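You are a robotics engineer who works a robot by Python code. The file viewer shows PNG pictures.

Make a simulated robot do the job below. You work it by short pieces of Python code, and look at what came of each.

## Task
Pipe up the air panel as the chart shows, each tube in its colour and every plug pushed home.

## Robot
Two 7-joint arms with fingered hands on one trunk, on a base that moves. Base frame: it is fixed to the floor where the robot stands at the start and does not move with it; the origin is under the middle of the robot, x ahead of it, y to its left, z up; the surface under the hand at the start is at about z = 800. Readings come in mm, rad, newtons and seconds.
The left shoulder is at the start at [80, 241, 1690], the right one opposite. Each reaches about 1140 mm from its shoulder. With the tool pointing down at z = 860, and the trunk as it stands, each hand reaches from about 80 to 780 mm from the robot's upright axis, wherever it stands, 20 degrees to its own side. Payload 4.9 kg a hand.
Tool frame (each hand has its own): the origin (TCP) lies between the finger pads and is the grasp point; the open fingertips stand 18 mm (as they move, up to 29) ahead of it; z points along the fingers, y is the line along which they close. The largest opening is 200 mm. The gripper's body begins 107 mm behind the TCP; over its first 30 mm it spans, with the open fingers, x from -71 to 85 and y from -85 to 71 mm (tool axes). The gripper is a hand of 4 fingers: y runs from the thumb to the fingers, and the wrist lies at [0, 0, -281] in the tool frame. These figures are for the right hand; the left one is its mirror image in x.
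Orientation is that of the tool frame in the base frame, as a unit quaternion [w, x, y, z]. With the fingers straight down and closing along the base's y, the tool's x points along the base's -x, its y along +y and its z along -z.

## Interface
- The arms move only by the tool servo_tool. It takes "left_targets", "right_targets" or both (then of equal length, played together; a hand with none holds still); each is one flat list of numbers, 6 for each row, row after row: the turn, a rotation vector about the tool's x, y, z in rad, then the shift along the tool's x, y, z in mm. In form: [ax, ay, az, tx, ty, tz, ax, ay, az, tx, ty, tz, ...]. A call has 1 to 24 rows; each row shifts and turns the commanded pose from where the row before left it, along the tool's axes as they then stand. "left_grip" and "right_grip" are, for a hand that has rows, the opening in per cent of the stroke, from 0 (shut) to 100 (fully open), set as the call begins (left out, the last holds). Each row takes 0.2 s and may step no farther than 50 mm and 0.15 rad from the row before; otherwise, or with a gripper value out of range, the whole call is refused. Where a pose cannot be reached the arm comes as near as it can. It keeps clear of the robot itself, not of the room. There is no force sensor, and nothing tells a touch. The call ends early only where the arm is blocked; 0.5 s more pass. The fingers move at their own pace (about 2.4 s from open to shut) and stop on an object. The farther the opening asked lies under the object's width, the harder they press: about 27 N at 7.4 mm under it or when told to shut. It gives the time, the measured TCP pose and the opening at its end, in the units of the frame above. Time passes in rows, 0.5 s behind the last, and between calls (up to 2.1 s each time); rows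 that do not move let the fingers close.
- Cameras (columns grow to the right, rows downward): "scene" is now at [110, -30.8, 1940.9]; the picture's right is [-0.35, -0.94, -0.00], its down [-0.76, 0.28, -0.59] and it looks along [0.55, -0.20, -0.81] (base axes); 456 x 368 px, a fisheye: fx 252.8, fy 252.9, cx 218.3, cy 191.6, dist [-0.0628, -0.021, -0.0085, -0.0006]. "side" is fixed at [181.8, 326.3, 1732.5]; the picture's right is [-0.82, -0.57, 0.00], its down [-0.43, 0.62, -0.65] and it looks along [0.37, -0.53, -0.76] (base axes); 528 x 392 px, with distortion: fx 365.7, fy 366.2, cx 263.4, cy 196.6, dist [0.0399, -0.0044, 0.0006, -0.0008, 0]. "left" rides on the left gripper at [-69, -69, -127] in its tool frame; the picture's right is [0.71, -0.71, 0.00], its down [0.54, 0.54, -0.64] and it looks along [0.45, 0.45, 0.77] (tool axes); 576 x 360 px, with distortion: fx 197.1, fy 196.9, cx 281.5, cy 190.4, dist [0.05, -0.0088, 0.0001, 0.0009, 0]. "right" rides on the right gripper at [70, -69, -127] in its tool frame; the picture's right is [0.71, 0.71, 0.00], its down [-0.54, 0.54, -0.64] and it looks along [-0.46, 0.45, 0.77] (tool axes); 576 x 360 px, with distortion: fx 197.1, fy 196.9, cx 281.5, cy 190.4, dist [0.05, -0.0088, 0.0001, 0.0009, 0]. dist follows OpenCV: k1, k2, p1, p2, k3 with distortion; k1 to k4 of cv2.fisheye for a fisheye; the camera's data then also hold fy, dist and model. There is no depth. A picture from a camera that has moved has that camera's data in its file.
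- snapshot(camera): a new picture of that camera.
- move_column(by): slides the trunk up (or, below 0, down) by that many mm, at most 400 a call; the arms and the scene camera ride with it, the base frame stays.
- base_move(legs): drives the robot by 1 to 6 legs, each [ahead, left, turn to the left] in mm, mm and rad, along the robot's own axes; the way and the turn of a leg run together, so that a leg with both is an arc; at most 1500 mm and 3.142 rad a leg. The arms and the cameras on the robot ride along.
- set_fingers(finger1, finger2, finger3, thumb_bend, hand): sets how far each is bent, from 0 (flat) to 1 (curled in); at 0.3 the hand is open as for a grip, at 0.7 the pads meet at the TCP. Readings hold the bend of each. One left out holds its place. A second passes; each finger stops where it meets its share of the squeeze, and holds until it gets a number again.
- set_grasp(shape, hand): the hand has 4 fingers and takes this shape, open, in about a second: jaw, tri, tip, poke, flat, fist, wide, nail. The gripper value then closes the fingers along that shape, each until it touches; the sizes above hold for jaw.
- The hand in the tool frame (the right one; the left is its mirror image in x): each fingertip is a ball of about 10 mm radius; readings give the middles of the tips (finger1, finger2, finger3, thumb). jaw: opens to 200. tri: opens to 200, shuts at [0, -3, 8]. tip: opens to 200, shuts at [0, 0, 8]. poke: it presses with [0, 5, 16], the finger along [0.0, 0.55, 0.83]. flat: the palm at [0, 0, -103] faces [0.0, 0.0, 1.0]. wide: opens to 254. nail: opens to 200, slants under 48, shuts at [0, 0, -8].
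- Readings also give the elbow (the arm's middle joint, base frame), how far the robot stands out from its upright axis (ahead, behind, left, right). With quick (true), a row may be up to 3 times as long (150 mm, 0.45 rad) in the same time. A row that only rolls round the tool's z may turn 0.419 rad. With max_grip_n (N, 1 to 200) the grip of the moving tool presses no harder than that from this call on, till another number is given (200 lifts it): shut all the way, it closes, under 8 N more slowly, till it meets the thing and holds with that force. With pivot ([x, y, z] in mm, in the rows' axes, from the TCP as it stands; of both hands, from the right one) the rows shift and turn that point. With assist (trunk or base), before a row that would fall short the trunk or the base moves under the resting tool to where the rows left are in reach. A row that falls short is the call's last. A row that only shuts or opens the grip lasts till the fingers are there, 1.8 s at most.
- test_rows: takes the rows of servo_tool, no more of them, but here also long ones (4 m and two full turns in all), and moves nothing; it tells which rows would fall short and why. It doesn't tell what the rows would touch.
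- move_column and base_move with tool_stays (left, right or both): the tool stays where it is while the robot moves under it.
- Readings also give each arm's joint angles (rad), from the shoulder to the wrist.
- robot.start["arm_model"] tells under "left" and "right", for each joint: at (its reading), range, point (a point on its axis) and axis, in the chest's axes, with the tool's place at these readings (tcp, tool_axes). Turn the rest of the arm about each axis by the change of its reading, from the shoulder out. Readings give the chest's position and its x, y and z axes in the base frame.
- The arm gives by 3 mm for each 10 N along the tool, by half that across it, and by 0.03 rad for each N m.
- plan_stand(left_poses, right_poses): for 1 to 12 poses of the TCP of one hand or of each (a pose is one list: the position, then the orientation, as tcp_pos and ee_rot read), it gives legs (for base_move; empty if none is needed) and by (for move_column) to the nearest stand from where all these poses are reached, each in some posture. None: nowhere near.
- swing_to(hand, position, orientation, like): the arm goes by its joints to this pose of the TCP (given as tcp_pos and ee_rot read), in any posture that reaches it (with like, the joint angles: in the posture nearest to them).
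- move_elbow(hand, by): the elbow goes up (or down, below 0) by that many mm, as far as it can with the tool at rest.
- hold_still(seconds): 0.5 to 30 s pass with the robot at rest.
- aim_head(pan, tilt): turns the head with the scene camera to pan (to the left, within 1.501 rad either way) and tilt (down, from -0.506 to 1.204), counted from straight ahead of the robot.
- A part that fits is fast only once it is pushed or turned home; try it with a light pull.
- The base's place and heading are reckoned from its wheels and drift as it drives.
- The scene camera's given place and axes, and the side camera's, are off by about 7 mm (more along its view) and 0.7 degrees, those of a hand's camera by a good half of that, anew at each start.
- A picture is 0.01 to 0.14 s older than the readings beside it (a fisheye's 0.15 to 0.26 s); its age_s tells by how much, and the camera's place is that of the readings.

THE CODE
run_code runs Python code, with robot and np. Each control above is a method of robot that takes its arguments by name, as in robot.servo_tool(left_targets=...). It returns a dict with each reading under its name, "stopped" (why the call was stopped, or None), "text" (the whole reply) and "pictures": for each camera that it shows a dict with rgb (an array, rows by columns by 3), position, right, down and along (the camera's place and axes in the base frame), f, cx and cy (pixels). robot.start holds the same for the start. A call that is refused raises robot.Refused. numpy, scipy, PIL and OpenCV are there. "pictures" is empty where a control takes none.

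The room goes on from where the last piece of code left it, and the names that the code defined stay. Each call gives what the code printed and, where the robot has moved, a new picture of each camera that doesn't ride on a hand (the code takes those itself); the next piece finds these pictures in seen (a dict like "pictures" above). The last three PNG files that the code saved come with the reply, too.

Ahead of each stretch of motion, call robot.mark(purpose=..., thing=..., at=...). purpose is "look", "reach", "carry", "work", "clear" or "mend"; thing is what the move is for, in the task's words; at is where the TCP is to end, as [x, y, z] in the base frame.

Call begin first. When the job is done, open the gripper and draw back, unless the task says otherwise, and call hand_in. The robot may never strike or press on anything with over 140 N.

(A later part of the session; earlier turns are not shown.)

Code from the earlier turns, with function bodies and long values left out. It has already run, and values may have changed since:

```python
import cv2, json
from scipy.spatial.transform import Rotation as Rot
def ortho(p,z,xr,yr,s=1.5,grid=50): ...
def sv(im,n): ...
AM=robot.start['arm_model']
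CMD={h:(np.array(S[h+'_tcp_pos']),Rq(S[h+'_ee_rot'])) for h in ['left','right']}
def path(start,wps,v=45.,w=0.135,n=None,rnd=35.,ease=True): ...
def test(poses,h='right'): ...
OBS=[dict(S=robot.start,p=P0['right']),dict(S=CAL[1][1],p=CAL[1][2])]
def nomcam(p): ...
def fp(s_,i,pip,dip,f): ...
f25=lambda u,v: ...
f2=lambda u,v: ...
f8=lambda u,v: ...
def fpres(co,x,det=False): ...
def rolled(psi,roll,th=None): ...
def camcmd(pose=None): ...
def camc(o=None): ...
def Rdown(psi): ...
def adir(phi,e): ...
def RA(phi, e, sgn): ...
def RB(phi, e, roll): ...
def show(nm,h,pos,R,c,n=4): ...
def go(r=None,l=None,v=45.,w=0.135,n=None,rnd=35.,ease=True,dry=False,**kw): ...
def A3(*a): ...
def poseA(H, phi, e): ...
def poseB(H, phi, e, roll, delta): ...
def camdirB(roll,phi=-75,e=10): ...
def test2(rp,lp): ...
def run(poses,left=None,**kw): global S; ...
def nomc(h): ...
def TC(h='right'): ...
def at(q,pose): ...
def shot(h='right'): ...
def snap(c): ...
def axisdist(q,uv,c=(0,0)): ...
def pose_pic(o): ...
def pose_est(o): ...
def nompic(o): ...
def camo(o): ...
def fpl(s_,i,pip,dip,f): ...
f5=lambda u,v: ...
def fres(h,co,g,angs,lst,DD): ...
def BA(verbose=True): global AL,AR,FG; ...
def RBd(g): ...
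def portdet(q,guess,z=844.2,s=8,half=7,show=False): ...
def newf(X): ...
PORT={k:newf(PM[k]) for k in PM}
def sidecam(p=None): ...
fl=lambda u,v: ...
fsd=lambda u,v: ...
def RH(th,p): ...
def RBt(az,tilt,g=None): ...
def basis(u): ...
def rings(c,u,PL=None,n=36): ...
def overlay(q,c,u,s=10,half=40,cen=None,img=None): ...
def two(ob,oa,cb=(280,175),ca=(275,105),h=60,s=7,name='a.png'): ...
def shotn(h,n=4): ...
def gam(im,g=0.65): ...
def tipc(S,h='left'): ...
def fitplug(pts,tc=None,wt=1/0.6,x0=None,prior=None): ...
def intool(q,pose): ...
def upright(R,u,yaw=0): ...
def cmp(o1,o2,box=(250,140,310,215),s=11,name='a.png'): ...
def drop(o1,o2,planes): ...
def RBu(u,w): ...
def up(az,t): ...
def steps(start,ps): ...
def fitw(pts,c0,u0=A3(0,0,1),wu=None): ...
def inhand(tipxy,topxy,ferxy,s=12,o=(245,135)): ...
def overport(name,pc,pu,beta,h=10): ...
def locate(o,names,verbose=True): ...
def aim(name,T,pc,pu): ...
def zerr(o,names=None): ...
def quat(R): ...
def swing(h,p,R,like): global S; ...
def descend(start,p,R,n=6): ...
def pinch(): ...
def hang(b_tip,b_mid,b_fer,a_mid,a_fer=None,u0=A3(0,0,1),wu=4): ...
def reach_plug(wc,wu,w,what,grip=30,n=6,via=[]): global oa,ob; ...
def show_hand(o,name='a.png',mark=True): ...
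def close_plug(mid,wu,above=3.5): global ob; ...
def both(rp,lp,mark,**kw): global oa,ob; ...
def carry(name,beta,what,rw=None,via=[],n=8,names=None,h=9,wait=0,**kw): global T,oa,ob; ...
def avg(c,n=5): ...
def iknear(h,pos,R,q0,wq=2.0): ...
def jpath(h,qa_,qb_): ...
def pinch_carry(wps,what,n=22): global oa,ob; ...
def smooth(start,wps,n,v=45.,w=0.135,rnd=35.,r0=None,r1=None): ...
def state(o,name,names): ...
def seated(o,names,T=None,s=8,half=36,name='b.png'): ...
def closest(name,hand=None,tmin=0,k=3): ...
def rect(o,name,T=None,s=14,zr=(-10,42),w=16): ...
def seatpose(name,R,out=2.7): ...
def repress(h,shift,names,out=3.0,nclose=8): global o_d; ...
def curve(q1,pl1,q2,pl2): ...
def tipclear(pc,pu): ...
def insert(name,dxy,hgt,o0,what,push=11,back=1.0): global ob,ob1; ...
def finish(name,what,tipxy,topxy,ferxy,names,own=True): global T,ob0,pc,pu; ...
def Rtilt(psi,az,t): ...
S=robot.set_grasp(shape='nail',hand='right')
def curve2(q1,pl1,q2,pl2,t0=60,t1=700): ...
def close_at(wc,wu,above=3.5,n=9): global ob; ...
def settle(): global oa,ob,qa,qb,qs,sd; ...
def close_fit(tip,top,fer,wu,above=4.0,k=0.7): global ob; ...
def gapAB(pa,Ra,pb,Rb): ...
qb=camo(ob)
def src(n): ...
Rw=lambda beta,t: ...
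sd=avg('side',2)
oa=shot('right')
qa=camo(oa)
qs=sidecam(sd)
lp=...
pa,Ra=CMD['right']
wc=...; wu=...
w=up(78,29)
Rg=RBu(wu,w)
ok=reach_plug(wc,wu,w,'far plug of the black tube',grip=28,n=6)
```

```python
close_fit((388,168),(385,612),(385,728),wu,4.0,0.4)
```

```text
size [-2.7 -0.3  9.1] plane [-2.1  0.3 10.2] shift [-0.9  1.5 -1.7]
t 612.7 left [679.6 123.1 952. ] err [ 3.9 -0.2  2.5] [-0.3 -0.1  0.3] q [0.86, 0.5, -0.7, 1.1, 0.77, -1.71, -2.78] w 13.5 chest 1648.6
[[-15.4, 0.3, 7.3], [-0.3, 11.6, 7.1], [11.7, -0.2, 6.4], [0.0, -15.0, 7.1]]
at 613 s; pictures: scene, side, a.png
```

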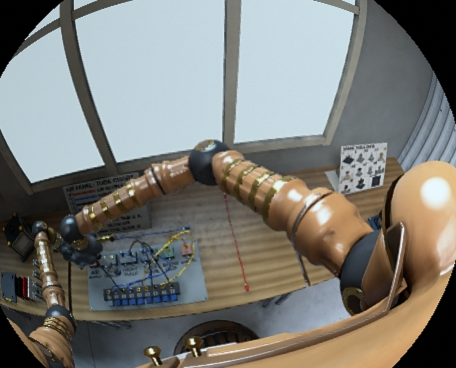

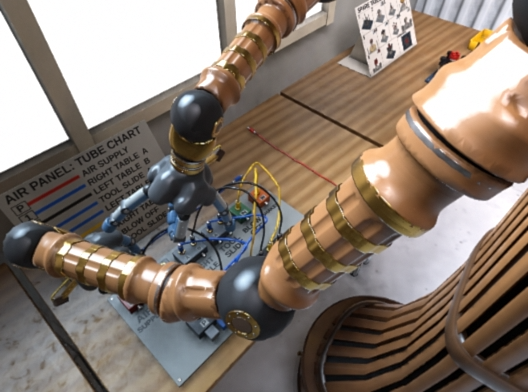

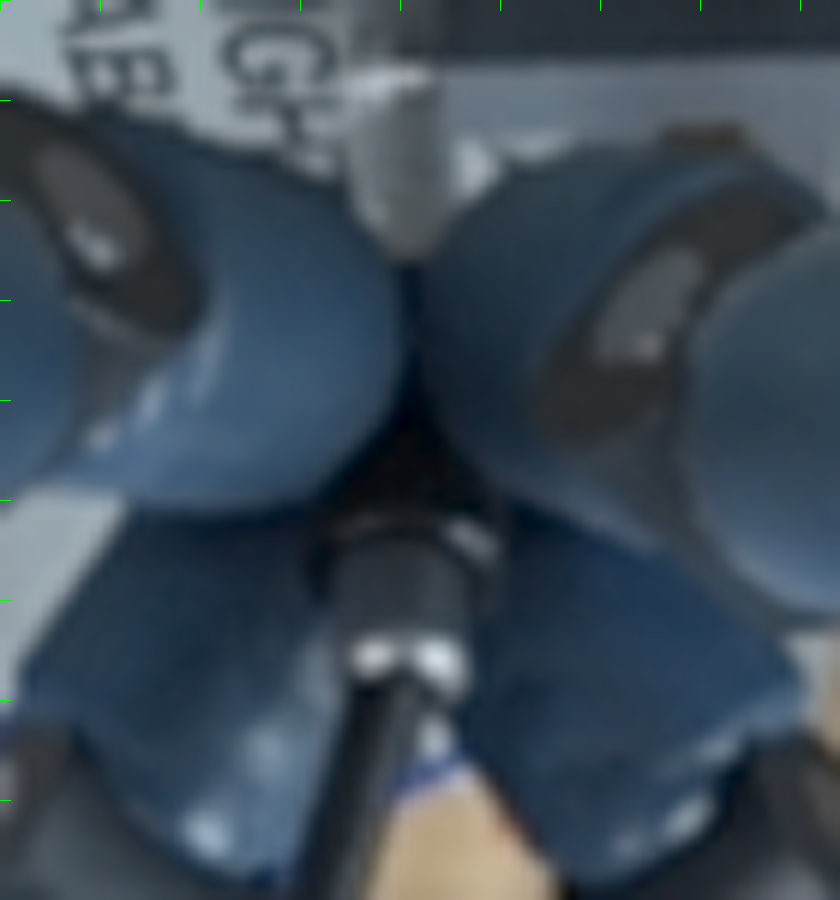

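```python
pc,pu=inhand((403,148),(404,575),(402,682)); tipclear(pc,pu)
for o in OBS:
    if o['h']=='right' and o['S']['right_tcp_pos'][2]<880 and o['S']['time']>380:
        s=o['S']; print(s['time'],s['right_tcp_pos'],s['right_fingertips'],np.round(s['right_joint angles'],2).tolist())
print(np.round(AM['right']['range'],2).tolist()); print(np.round(AM['left']['range'],2).tolist())
sd=avg('side',4); qs=sidecam(sd)
sv(ortho(qs,804.5,(600,950),(-700,0),s=2),'a.png')
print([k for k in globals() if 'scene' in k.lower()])
```

```text
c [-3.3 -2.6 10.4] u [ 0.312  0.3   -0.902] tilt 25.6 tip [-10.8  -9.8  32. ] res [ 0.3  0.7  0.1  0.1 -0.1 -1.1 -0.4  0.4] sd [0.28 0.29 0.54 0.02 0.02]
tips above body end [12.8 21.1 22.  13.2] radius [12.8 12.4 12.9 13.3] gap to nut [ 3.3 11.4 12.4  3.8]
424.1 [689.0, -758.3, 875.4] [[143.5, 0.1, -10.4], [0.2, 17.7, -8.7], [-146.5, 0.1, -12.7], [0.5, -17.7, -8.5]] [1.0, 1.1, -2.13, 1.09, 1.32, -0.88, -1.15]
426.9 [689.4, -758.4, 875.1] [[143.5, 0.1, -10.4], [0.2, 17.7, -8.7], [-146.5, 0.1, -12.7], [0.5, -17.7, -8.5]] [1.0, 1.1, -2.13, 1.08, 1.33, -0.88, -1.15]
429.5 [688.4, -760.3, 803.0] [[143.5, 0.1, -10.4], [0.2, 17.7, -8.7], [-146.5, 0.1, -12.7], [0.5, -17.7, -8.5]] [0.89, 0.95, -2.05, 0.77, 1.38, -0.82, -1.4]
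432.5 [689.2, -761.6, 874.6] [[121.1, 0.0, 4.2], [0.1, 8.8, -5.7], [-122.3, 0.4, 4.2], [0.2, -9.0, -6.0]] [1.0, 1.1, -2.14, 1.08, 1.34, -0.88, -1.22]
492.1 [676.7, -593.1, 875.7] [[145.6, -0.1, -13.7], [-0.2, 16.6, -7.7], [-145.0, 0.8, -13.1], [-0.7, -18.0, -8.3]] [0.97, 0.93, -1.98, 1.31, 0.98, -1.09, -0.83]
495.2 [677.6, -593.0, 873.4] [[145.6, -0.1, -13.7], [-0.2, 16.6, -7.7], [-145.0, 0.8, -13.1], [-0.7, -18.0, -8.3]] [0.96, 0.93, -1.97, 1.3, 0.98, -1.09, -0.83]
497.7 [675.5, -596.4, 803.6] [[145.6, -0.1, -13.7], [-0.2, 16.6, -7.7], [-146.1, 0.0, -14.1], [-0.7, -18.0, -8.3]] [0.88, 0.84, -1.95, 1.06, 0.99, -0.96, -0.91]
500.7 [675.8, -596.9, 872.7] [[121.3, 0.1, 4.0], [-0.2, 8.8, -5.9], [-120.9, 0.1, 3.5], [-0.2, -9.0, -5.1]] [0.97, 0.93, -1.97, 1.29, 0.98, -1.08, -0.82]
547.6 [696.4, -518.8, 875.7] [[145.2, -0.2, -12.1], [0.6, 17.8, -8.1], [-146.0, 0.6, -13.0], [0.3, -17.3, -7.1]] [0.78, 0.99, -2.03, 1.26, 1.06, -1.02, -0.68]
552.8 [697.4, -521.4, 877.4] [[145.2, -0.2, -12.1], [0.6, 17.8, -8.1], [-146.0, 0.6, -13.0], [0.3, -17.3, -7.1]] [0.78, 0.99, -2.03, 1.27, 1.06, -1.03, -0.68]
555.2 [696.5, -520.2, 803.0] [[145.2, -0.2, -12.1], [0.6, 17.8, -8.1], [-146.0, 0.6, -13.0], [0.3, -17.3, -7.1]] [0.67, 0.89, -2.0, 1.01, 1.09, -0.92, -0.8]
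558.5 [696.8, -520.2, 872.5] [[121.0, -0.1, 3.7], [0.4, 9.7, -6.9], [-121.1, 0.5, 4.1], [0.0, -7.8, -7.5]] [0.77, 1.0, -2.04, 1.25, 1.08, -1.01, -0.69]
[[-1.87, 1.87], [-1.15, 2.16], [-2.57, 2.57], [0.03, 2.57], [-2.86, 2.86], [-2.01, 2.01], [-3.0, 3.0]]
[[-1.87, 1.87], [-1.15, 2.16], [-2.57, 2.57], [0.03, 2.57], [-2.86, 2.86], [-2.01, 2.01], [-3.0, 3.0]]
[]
at 613 s; pictures: a.png
```

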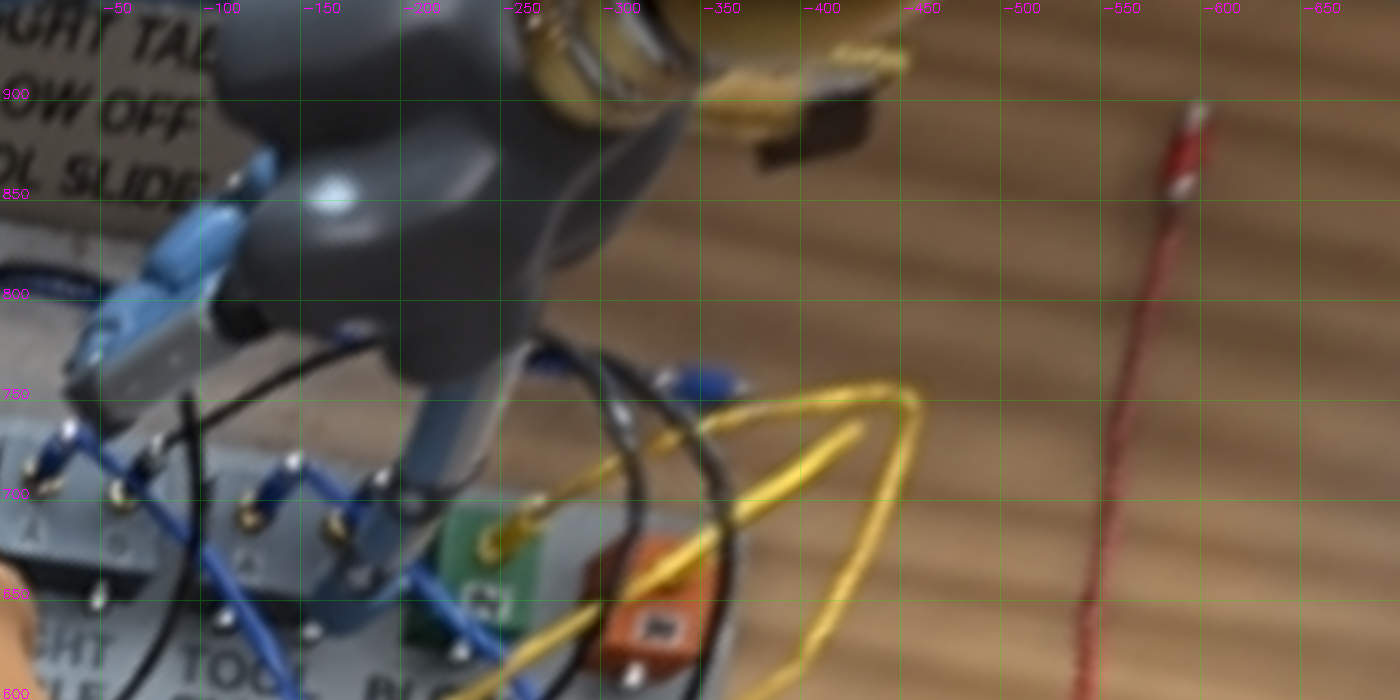

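```python
ta,Ra=CMD['right']
rw=smooth(CMD['right'],[(ta+A3(0,0,65),Ra),(A3(625,-170,1190),RH(238,-14)),(A3(765,-305,1120),RH(256,-4)),(A3(770,-292,900),Rdown(262))],21,r0=4,r1=5)
q=np.array(S['right_joint angles'])
for p,R in rw:
    q,e=iknear('right',p,R,q)
print(q.round(2),e,steps(CMD['right'],rw))
for p,R in rw[::2]: print(p.round(0),(p+R@A3(145,0,-2)).round(0),(p+R@A3(-145,0,-2)).round(0))
r=test(rw,'right')
```

```text
[ 0.16  1.05 -1.92  0.86  1.35 -0.99 -2.15] 0.00041851226064905036 (np.float64(43.5), np.float64(0.076))
[ 597.   55. 1112.] [ 504.  -48. 1069.] [ 689.  157. 1159.]
[ 598.   49. 1150.] [ 505.  -54. 1107.] [ 690.  151. 1196.]
[ 605.  -11. 1179.] [ 517. -119. 1139.] [ 692.   97. 1223.]
[ 616.  -96. 1185.] [ 535. -211. 1149.] [ 696.   17. 1225.]
[ 638. -176. 1182.] [ 566. -297. 1151.] [ 711.  -55. 1218.]
[ 693. -235. 1156.] [ 636. -367. 1135.] [ 749. -104. 1181.]
[ 748. -288. 1122.] [ 709. -427. 1112.] [ 787. -149. 1137.]
[ 766. -301. 1052.] [ 736. -442. 1047.] [ 797. -159. 1061.]
[ 768. -296.  967.] [ 744. -439.  966.] [ 793. -153.  972.]
[ 770. -293.  911.] [ 749. -436.  912.] [ 791. -149.  913.]
[ 770. -292.  900.] [ 750. -436.  902.] [ 790. -148.  902.]
every row is in reach
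right fingertips at the last pose, as now bent (base frame): [[752.0, -412.0, 896.0], [760.0, -290.0, 906.0], [786.0, -172.0, 895.0], [777.0, -293.0, 906.0]]
at 613 s; pictures: scene, side
```

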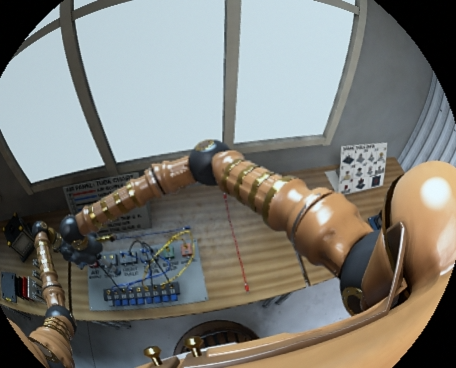

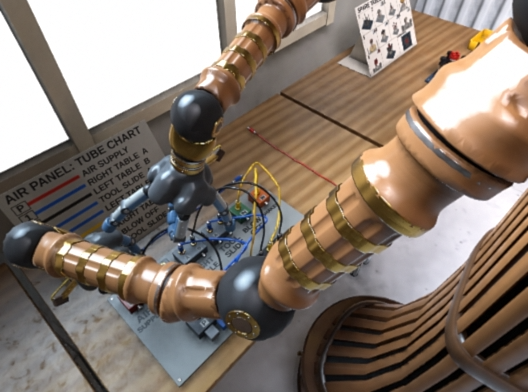

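```python
rw=smooth(CMD['right'],[(ta+A3(0,0,65),Ra),(A3(625,-170,1190),RH(238,-14)),(A3(765,-305,1120),RH(256,-4)),(A3(769,-292,880),Rdown(262))],21,r0=4,r1=5)
ok=carry('LB',81,'black tube plug to LEFT TABLE B',rw=rw,via=[(PORT['LB']+A3(-3,22,82),None)],n=11,names=['SUP','LA','LB'],wait=6,right_grip=8,max_grip_n=200)
```

```text
R (np.float64(44.7), np.float64(0.078))
L (np.float64(10.0), np.float64(0.014))
t 617.4 right [ 767.9 -292.7  879.5] err [-1.1 -0.7 -0.5] [-0.2  0.2 -0. ] q [0.13, 1.02, -1.9, 0.79, 1.34, -0.97, -2.17] w 16.0 chest 1651.0
t 617.4 left [702.1  55.2 890.7] err [ 2.1 -1.   0.3] [-0.   0.3  0.1] q [0.74, 0.48, -0.74, 1.0, 0.76, -1.5, -2.69] w 13.5 chest 1651.0
[[-14.8, -0.2, 6.8], [0.8, 12.6, 5.1], [11.7, -0.2, 6.4], [0.0, -15.0, 7.1]]
SUP [-6.9 -6.9] 3; LA [0.4 0.2] 59; LB [0.4 0. ] 53; 
corr [-0.35 -0.14  0.04  0.03  0.03  0.  ] true-cmd [ 1.32 -0.64 -0.47] res [-0.   0.2 -0.1 -0.2]
at 617 s; pictures: scene, side, a.png, b.png, c.png
```

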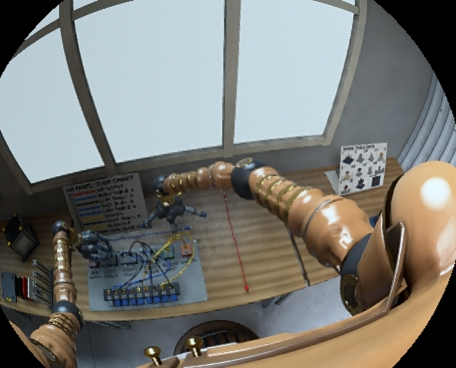

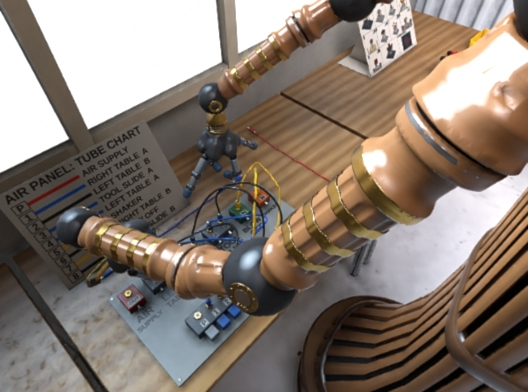

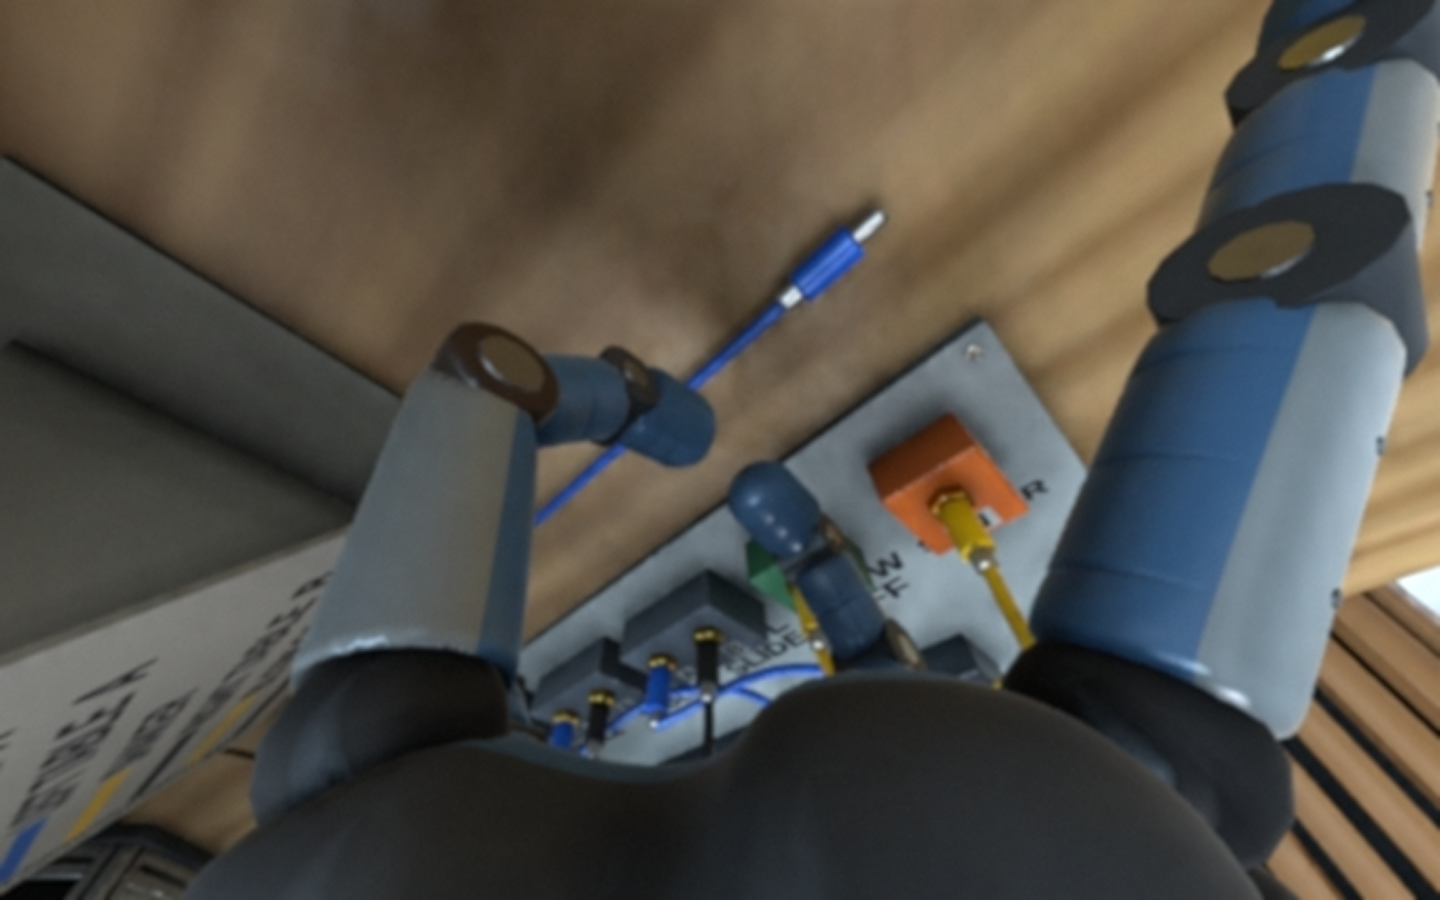

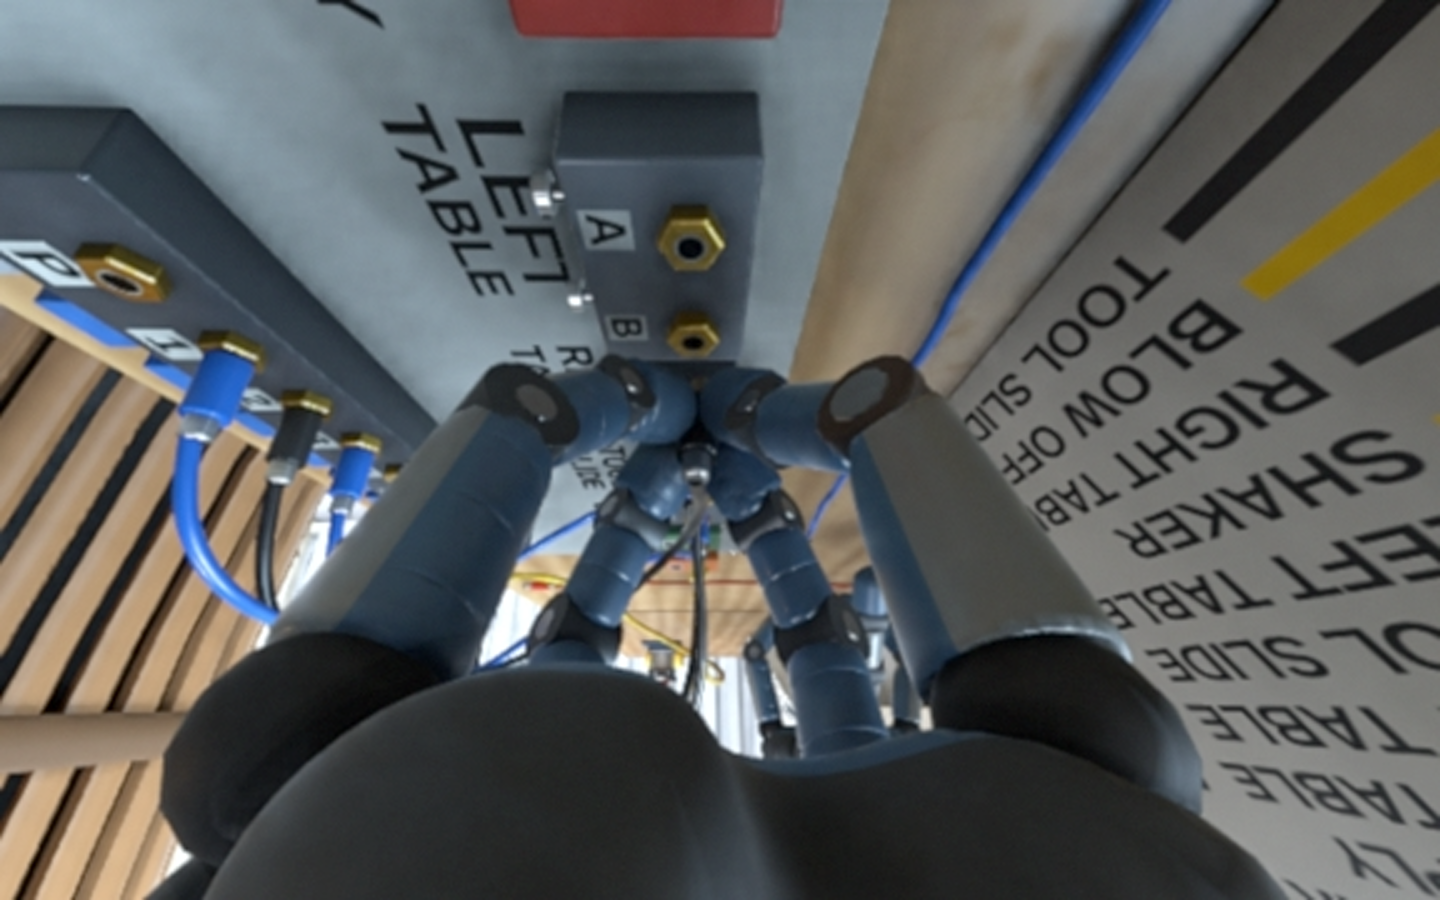

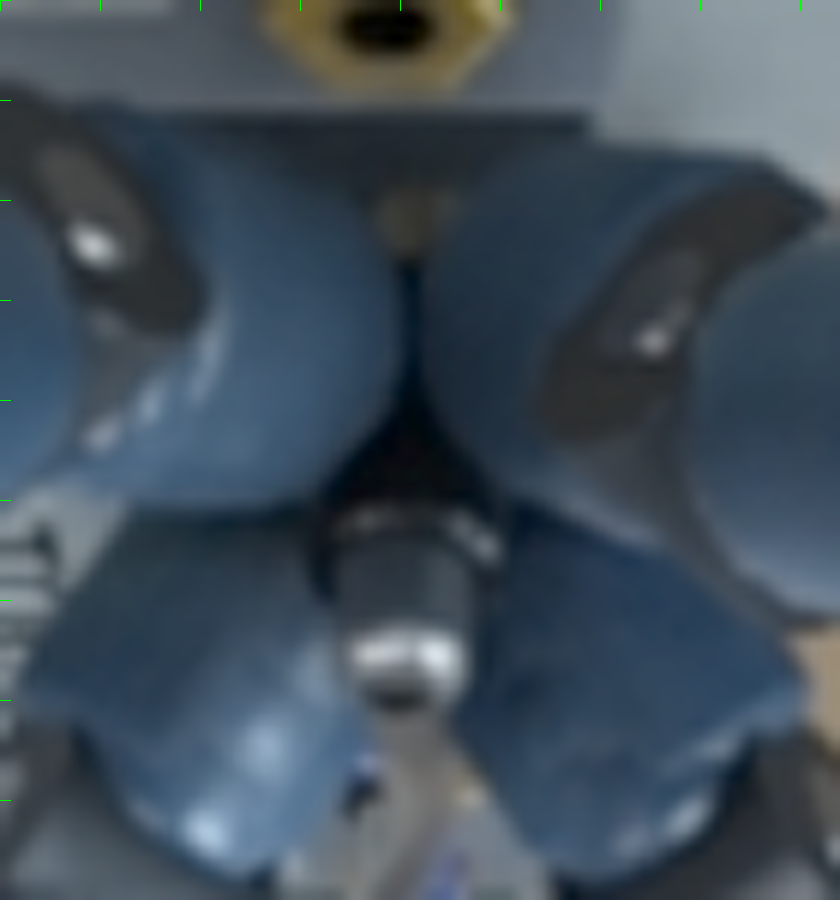

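```python
ob=shotn('left',12)
def enh(o,lo=15,hi=110):
    im=cv2.resize(o['p']['rgb'][135:170,262:297].astype(np.float32),None,fx=24,fy=24,interpolation=cv2.INTER_CUBIC)
    im=np.clip((im-lo)/(hi-lo),0,1)*255; im=im.astype(np.uint8).copy()
    for k in range(0,420,50): cv2.line(im,(0,2*k),(15,2*k),(0,255,0)); cv2.putText(im,str(k),(18,2*k+5),0,.5,(0,255,0))
    for k in range(250,620,50): x=2*(k-204); cv2.line(im,(x,0),(x,15),(0,255,0)); cv2.putText(im,str(k),(x-12,30),0,.5,(0,255,0))
    return im
prev=[o for o in OBS if o['h']=='left' and 612<o['S']['time']<614][-1]
sv(np.hstack([enh(ob,10,90),enh(prev,20,170)]),'a.png')
inhand(None,(406,572),(404,682))
```

```text
c [-2.3 -2.   9.9] u [ 0.221  0.221 -0.95 ] tilt 18.2 tip [-7.6 -7.3 32.7] res [ 0.   0.  -0.1 -0.   0.  -0. ] sd [0.78 0.79 1.2  0.1  0.11]
at 617 s; pictures: a.png
```

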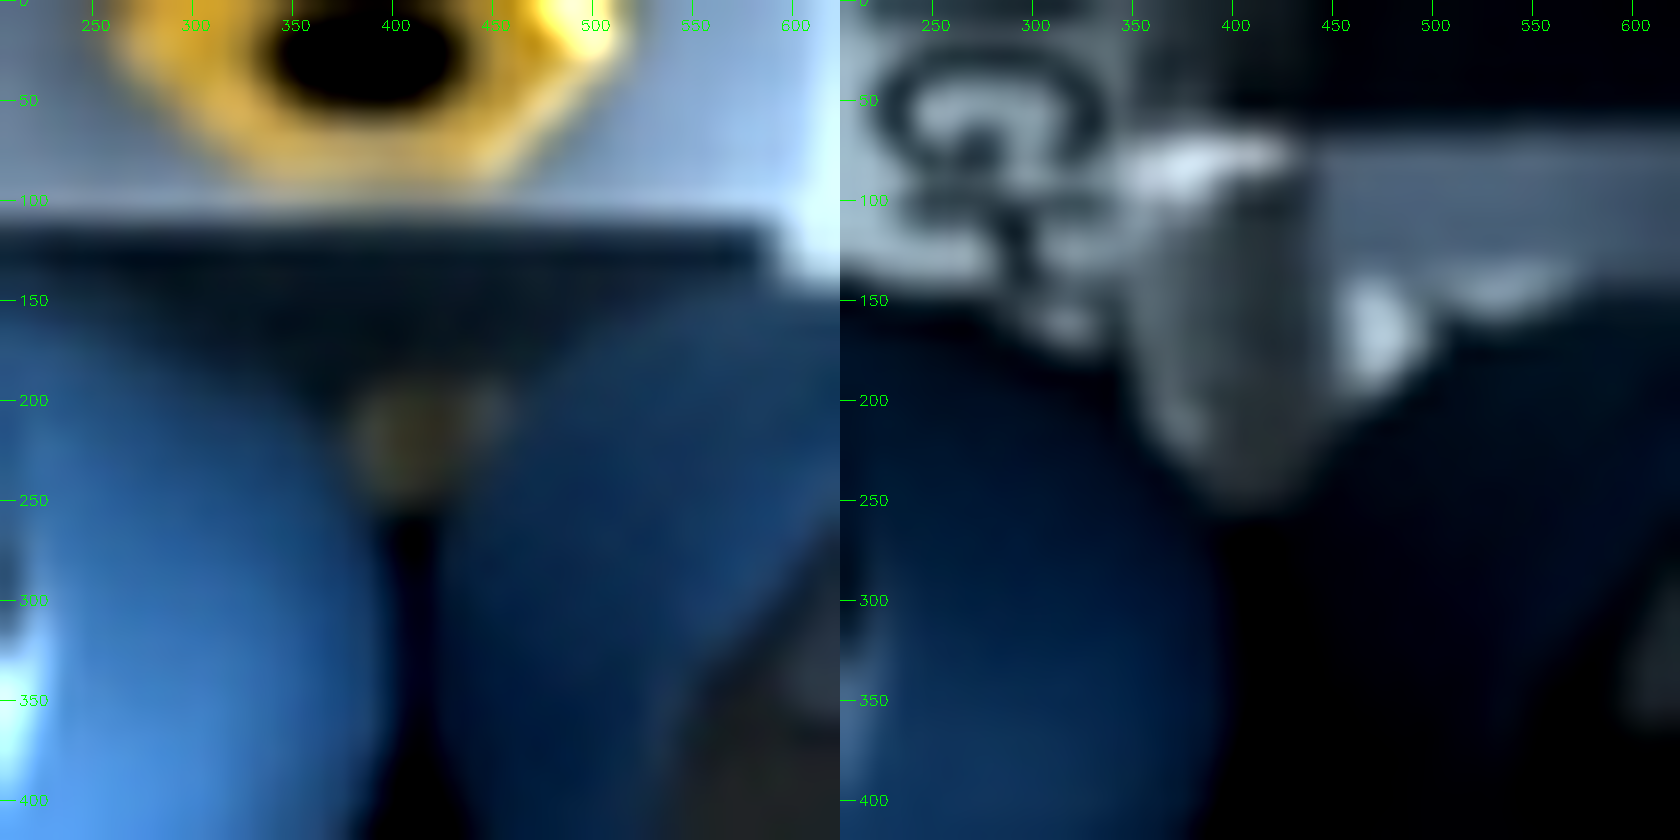

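```python
L=[o for o in OBS if o['h']=='left' and o['S']['left_gripper_width']<16 and o['S']['time']>430 and o['S']['left_tcp_pos'][2]>882]
seen_t=set(); ims=[]
for o in L[::-1]:
    t=round(o['S']['time'])
    if t in seen_t: continue
    seen_t.add(t); im=cv2.resize(gam(o['p']['rgb'][135:200,268:290]),None,fx=12,fy=12,interpolation=cv2.INTER_CUBIC).copy()
    for k in range(0,780,50): cv2.line(im,(0,k),(12,k),(0,255,0)); cv2.putText(im,str(k),(14,k+4),0,.4,(0,255,0))
    cv2.putText(im,str(t),(180,20),0,.6,(255,0,255),2); ims.append(im)
print(len(ims)); sv(np.hstack(ims[:6]),'a.png'); sv(np.hstack(ims[6:12]),'b.png')
```

```text
12
at 617 s; pictures: a.png, b.png
```

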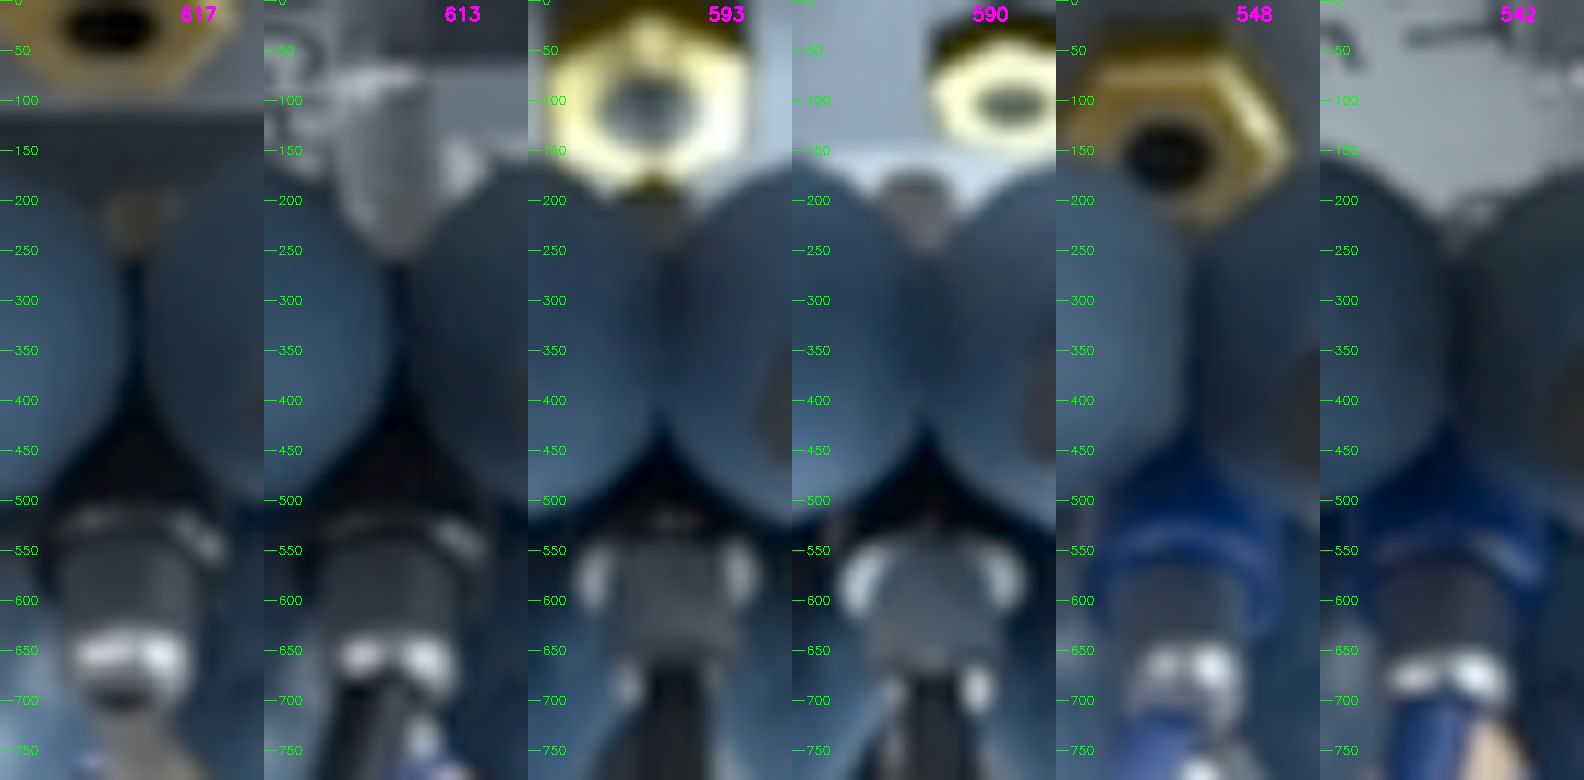

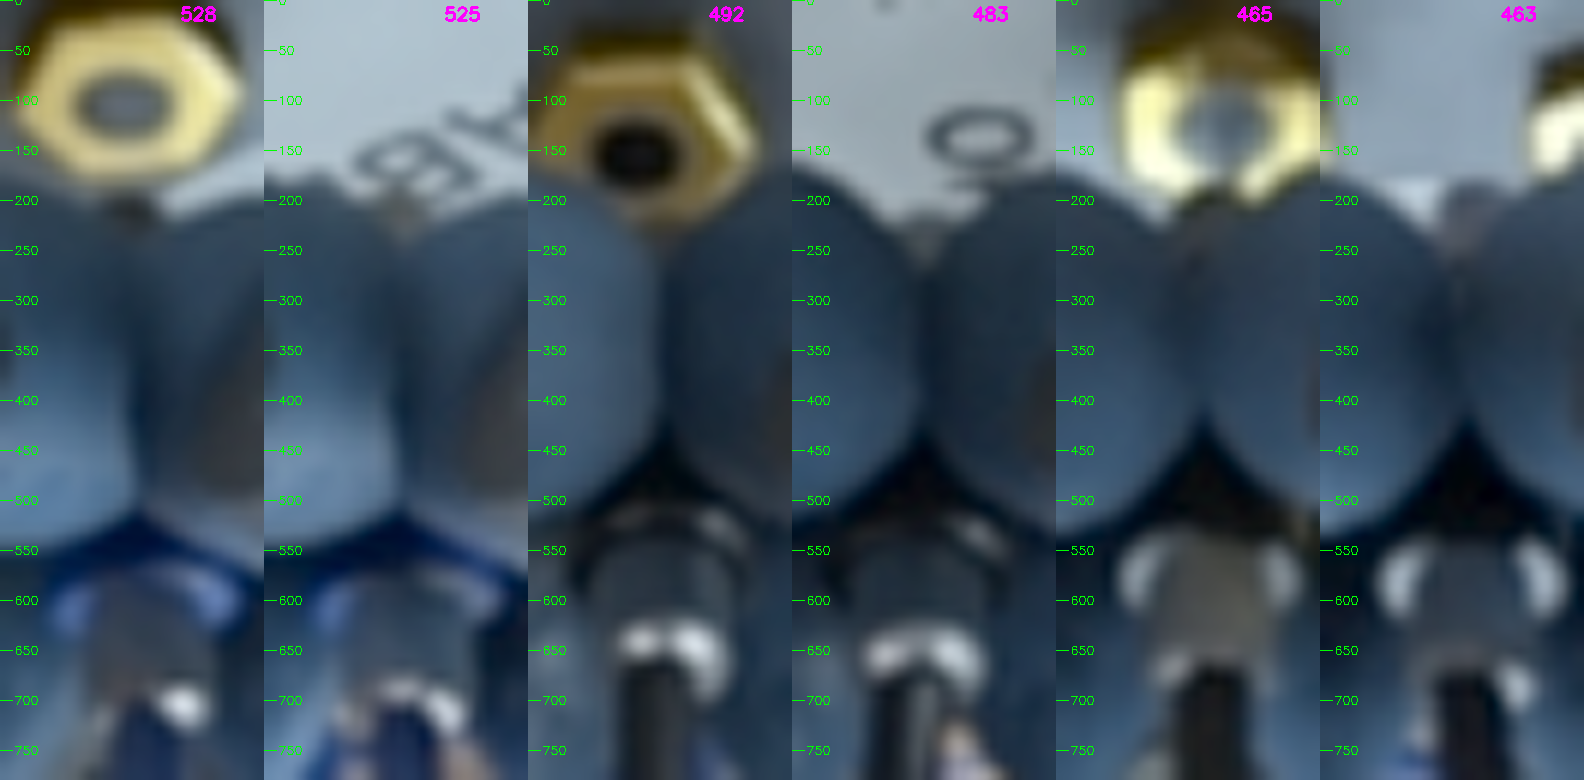

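```python
pc,pu=inhand((413,230),(406,574),(404,683)); tipclear(pc,pu)
T=locate(ob,['LA','LB']); aim('LB',T,pc,pu)
ti,Ri=overport('LB',pc,pu,81,6); ti=ti-A3(1.3,-.6,0)
print(ti.round(1),CMD['left'][0].round(1),np.degrees(Rot.from_matrix(Ri@CMD['left'][1].T).as_rotvec()).round(1))
lp=path(CMD['left'],[(ti,Ri)],n=4)
ok=both(None,lp,('carry','black tube plug to LEFT TABLE B',ti))
ob=shotn('left',8); show_hand(ob,'c.png',mark=False); T=locate(ob,['LA','LB'])
```

```text
c [-1.8 -1.6  8.6] u [ 0.141  0.146 -0.979] tilt 11.7 tip [-5.2 -5.1 32.1] res [-0.  -0.4 -0.  -0.1 -0.   0.7  0.1 -0.2] sd [0.34 0.35 0.69 0.01 0.01]
tips above body end [13.1 18.9 17.3 12.8] radius [13.2 13.7 13.1 13.6] gap to nut [3.7 9.6 7.7 3.4]
LA [0.2 0.2] 62; LB [0.4 0. ] 56; 
corr [-0.28 -0.14  0.04  0.03  0.02 -0.03] true-cmd [ 1.38 -0.64 -0.48] res [ 0.1  0.2 -0.3 -0.2]
tip off [ 0.9 -7.  14.5] axis [0.028 0.24  0.97 ] body end above port 23.9
[698.3  55.5 885.2] [700.   56.2 890.4] [13.9 -1.4 -0.3]
L (np.float64(1.9), np.float64(0.081))
t 618.6 left [700.4  54.5 885.9] err [ 2.1 -1.   0.7] [-0.2 -0.3  0.1] q [0.76, 0.41, -0.83, 1.17, 0.5, -1.49, -2.54] w 13.5 chest 1651.0
LA [0.5 0.1] 54; LB [0.5 0.2] 38; 
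corr [-0.44 -0.08  0.16 -0.01  0.04  0.03] true-cmd [ 1.02 -0.2   0.53] res [-0.1 -0.  -0.1  0.1]
at 619 s; pictures: scene, side, a.png, b.png, c.png
```

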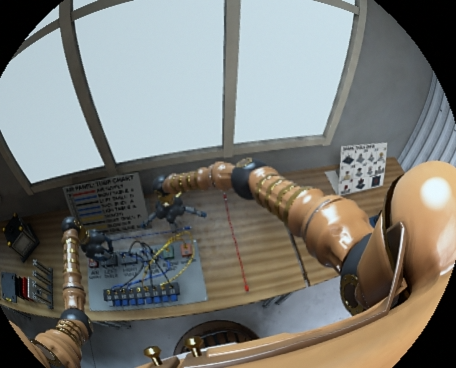

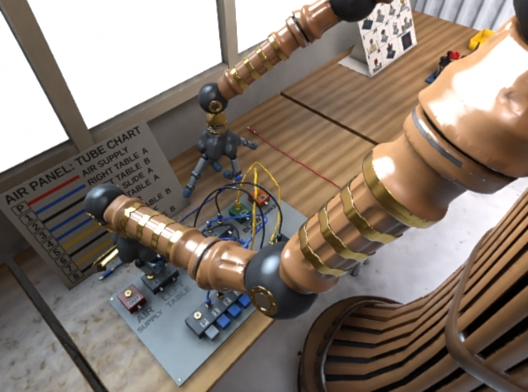

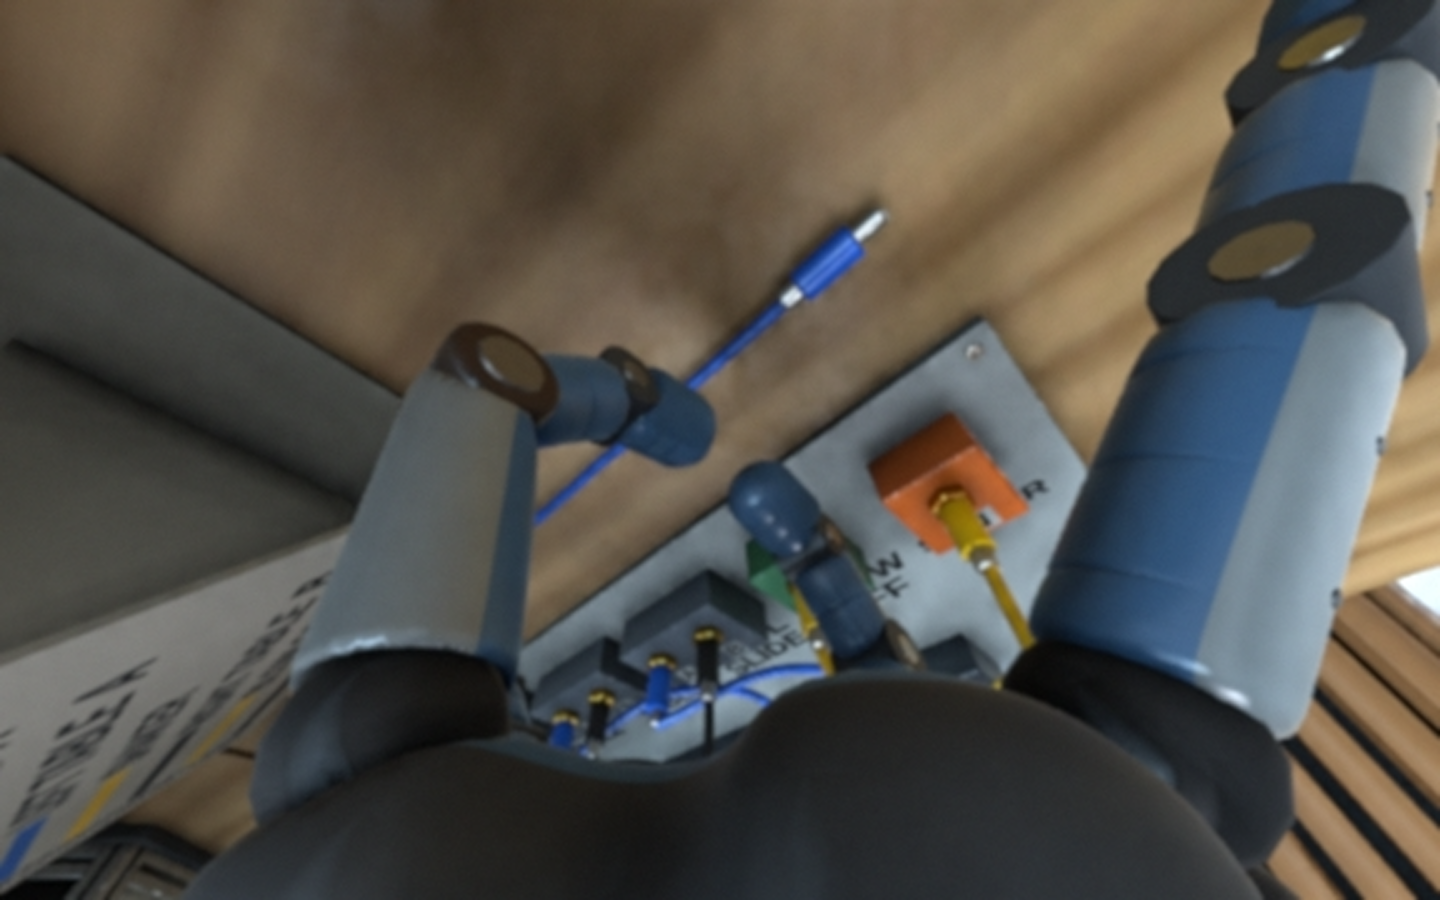

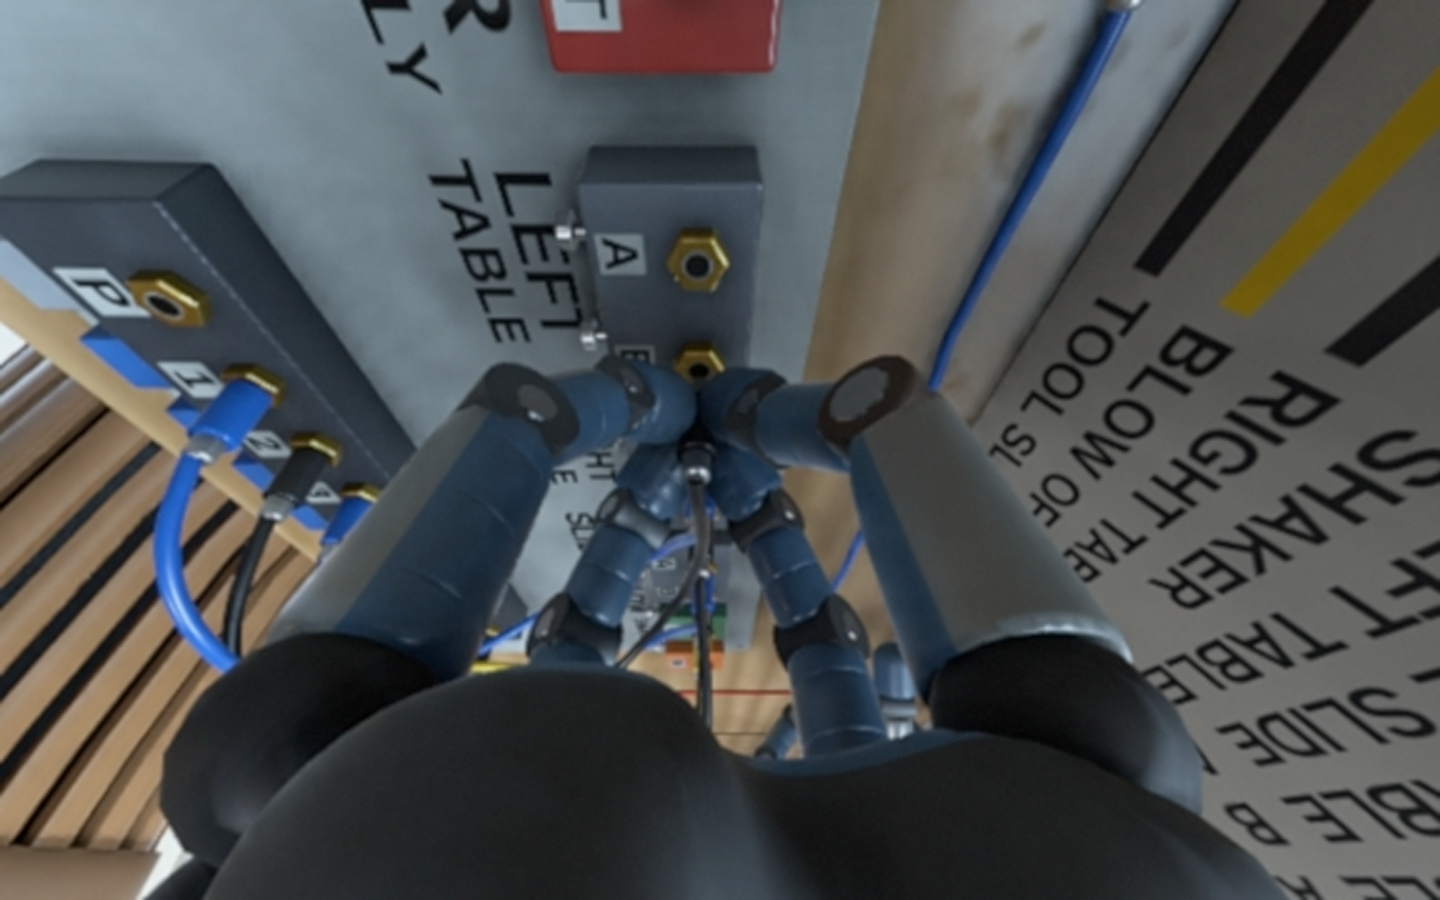

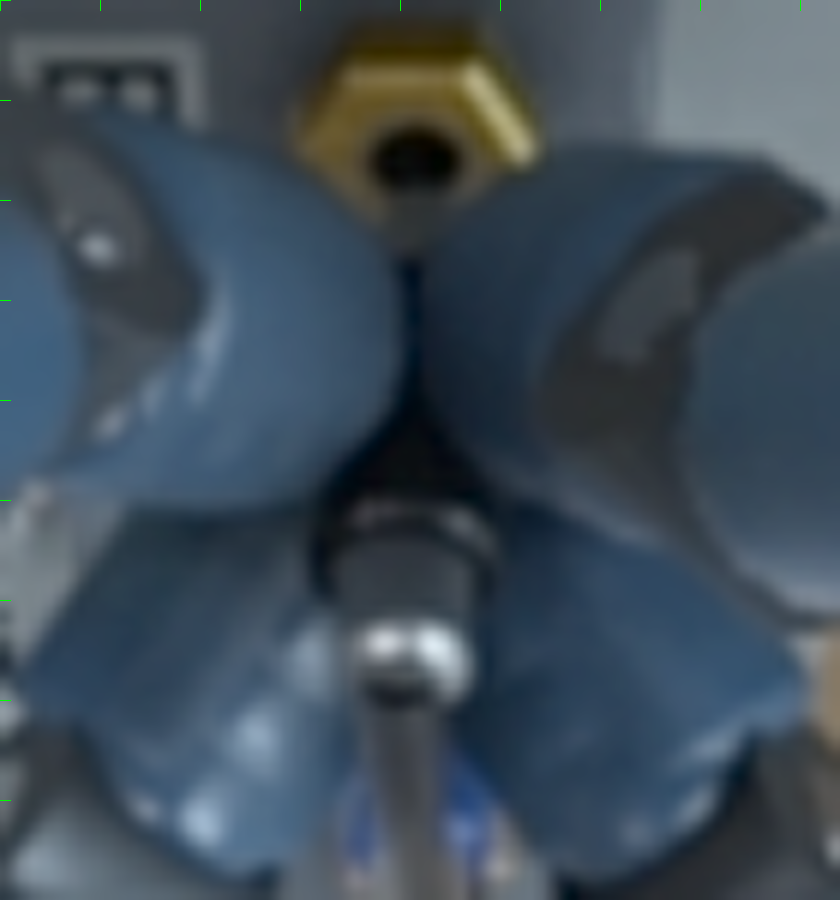

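```python
finish('LB','black tube plug into LEFT TABLE B',(413,231),(406,570),(406,678),['LA','P'],own=True)
```

```text
corr [-0.49 -0.37 -0.38 -0.14 -0.3  -0.05] true-cmd [ 0.97 -0.49 -0.01] res [-0.3 -0.   0.2 -0.3 -0.2  0.4]
c [-1.8 -1.7  8.8] u [ 0.134  0.136 -0.982] tilt 11.0 tip [-5.  -4.9 32.4] res [-0.2 -0.5 -0.1 -0.1  0.1  0.7  0.2 -0.2] sd [0.35 0.36 0.7  0.01 0.01]
tip off [-0.2 -0.3  8.7] axis [-0.001  0.015  1.   ] body end above port 18.7
t 620.0 left [701.1  56.1 872.1] err [ 2.6  0.4 -0.3] [0.1 0.1 0.1] q [0.74, 0.42, -0.83, 1.11, 0.51, -1.46, -2.55] w 13.5 chest 1650.4
entry lag [ 0.2  1.  -0.6]
t 621.8 left [699.5  55.4 865.6] err [ 1.  -0.3  0.2] [ 0.2 -0.   0.1] q [0.73, 0.42, -0.82, 1.1, 0.51, -1.44, -2.55] w 13.6 chest 1650.0
rest lag [-0.2  0.6 -1.2] [[-13.7, 2.1, 6.3], [1.1, 11.8, 6.6], [11.7, -0.2, 6.4], [0.0, -15.0, 7.1]]

corr [ 0.01 -1.05  0.05 -0.07 -0.42 -0.32] true-cmd [ 1.34 -0.77 -0.36] res [-0.1  0.8  0.1 -0.4]
body end above port [ 0.3  0.1 -1.3] cam lag [ 0.4 -0.3 -0.3]
at 622 s; pictures: scene, side, a.png
```

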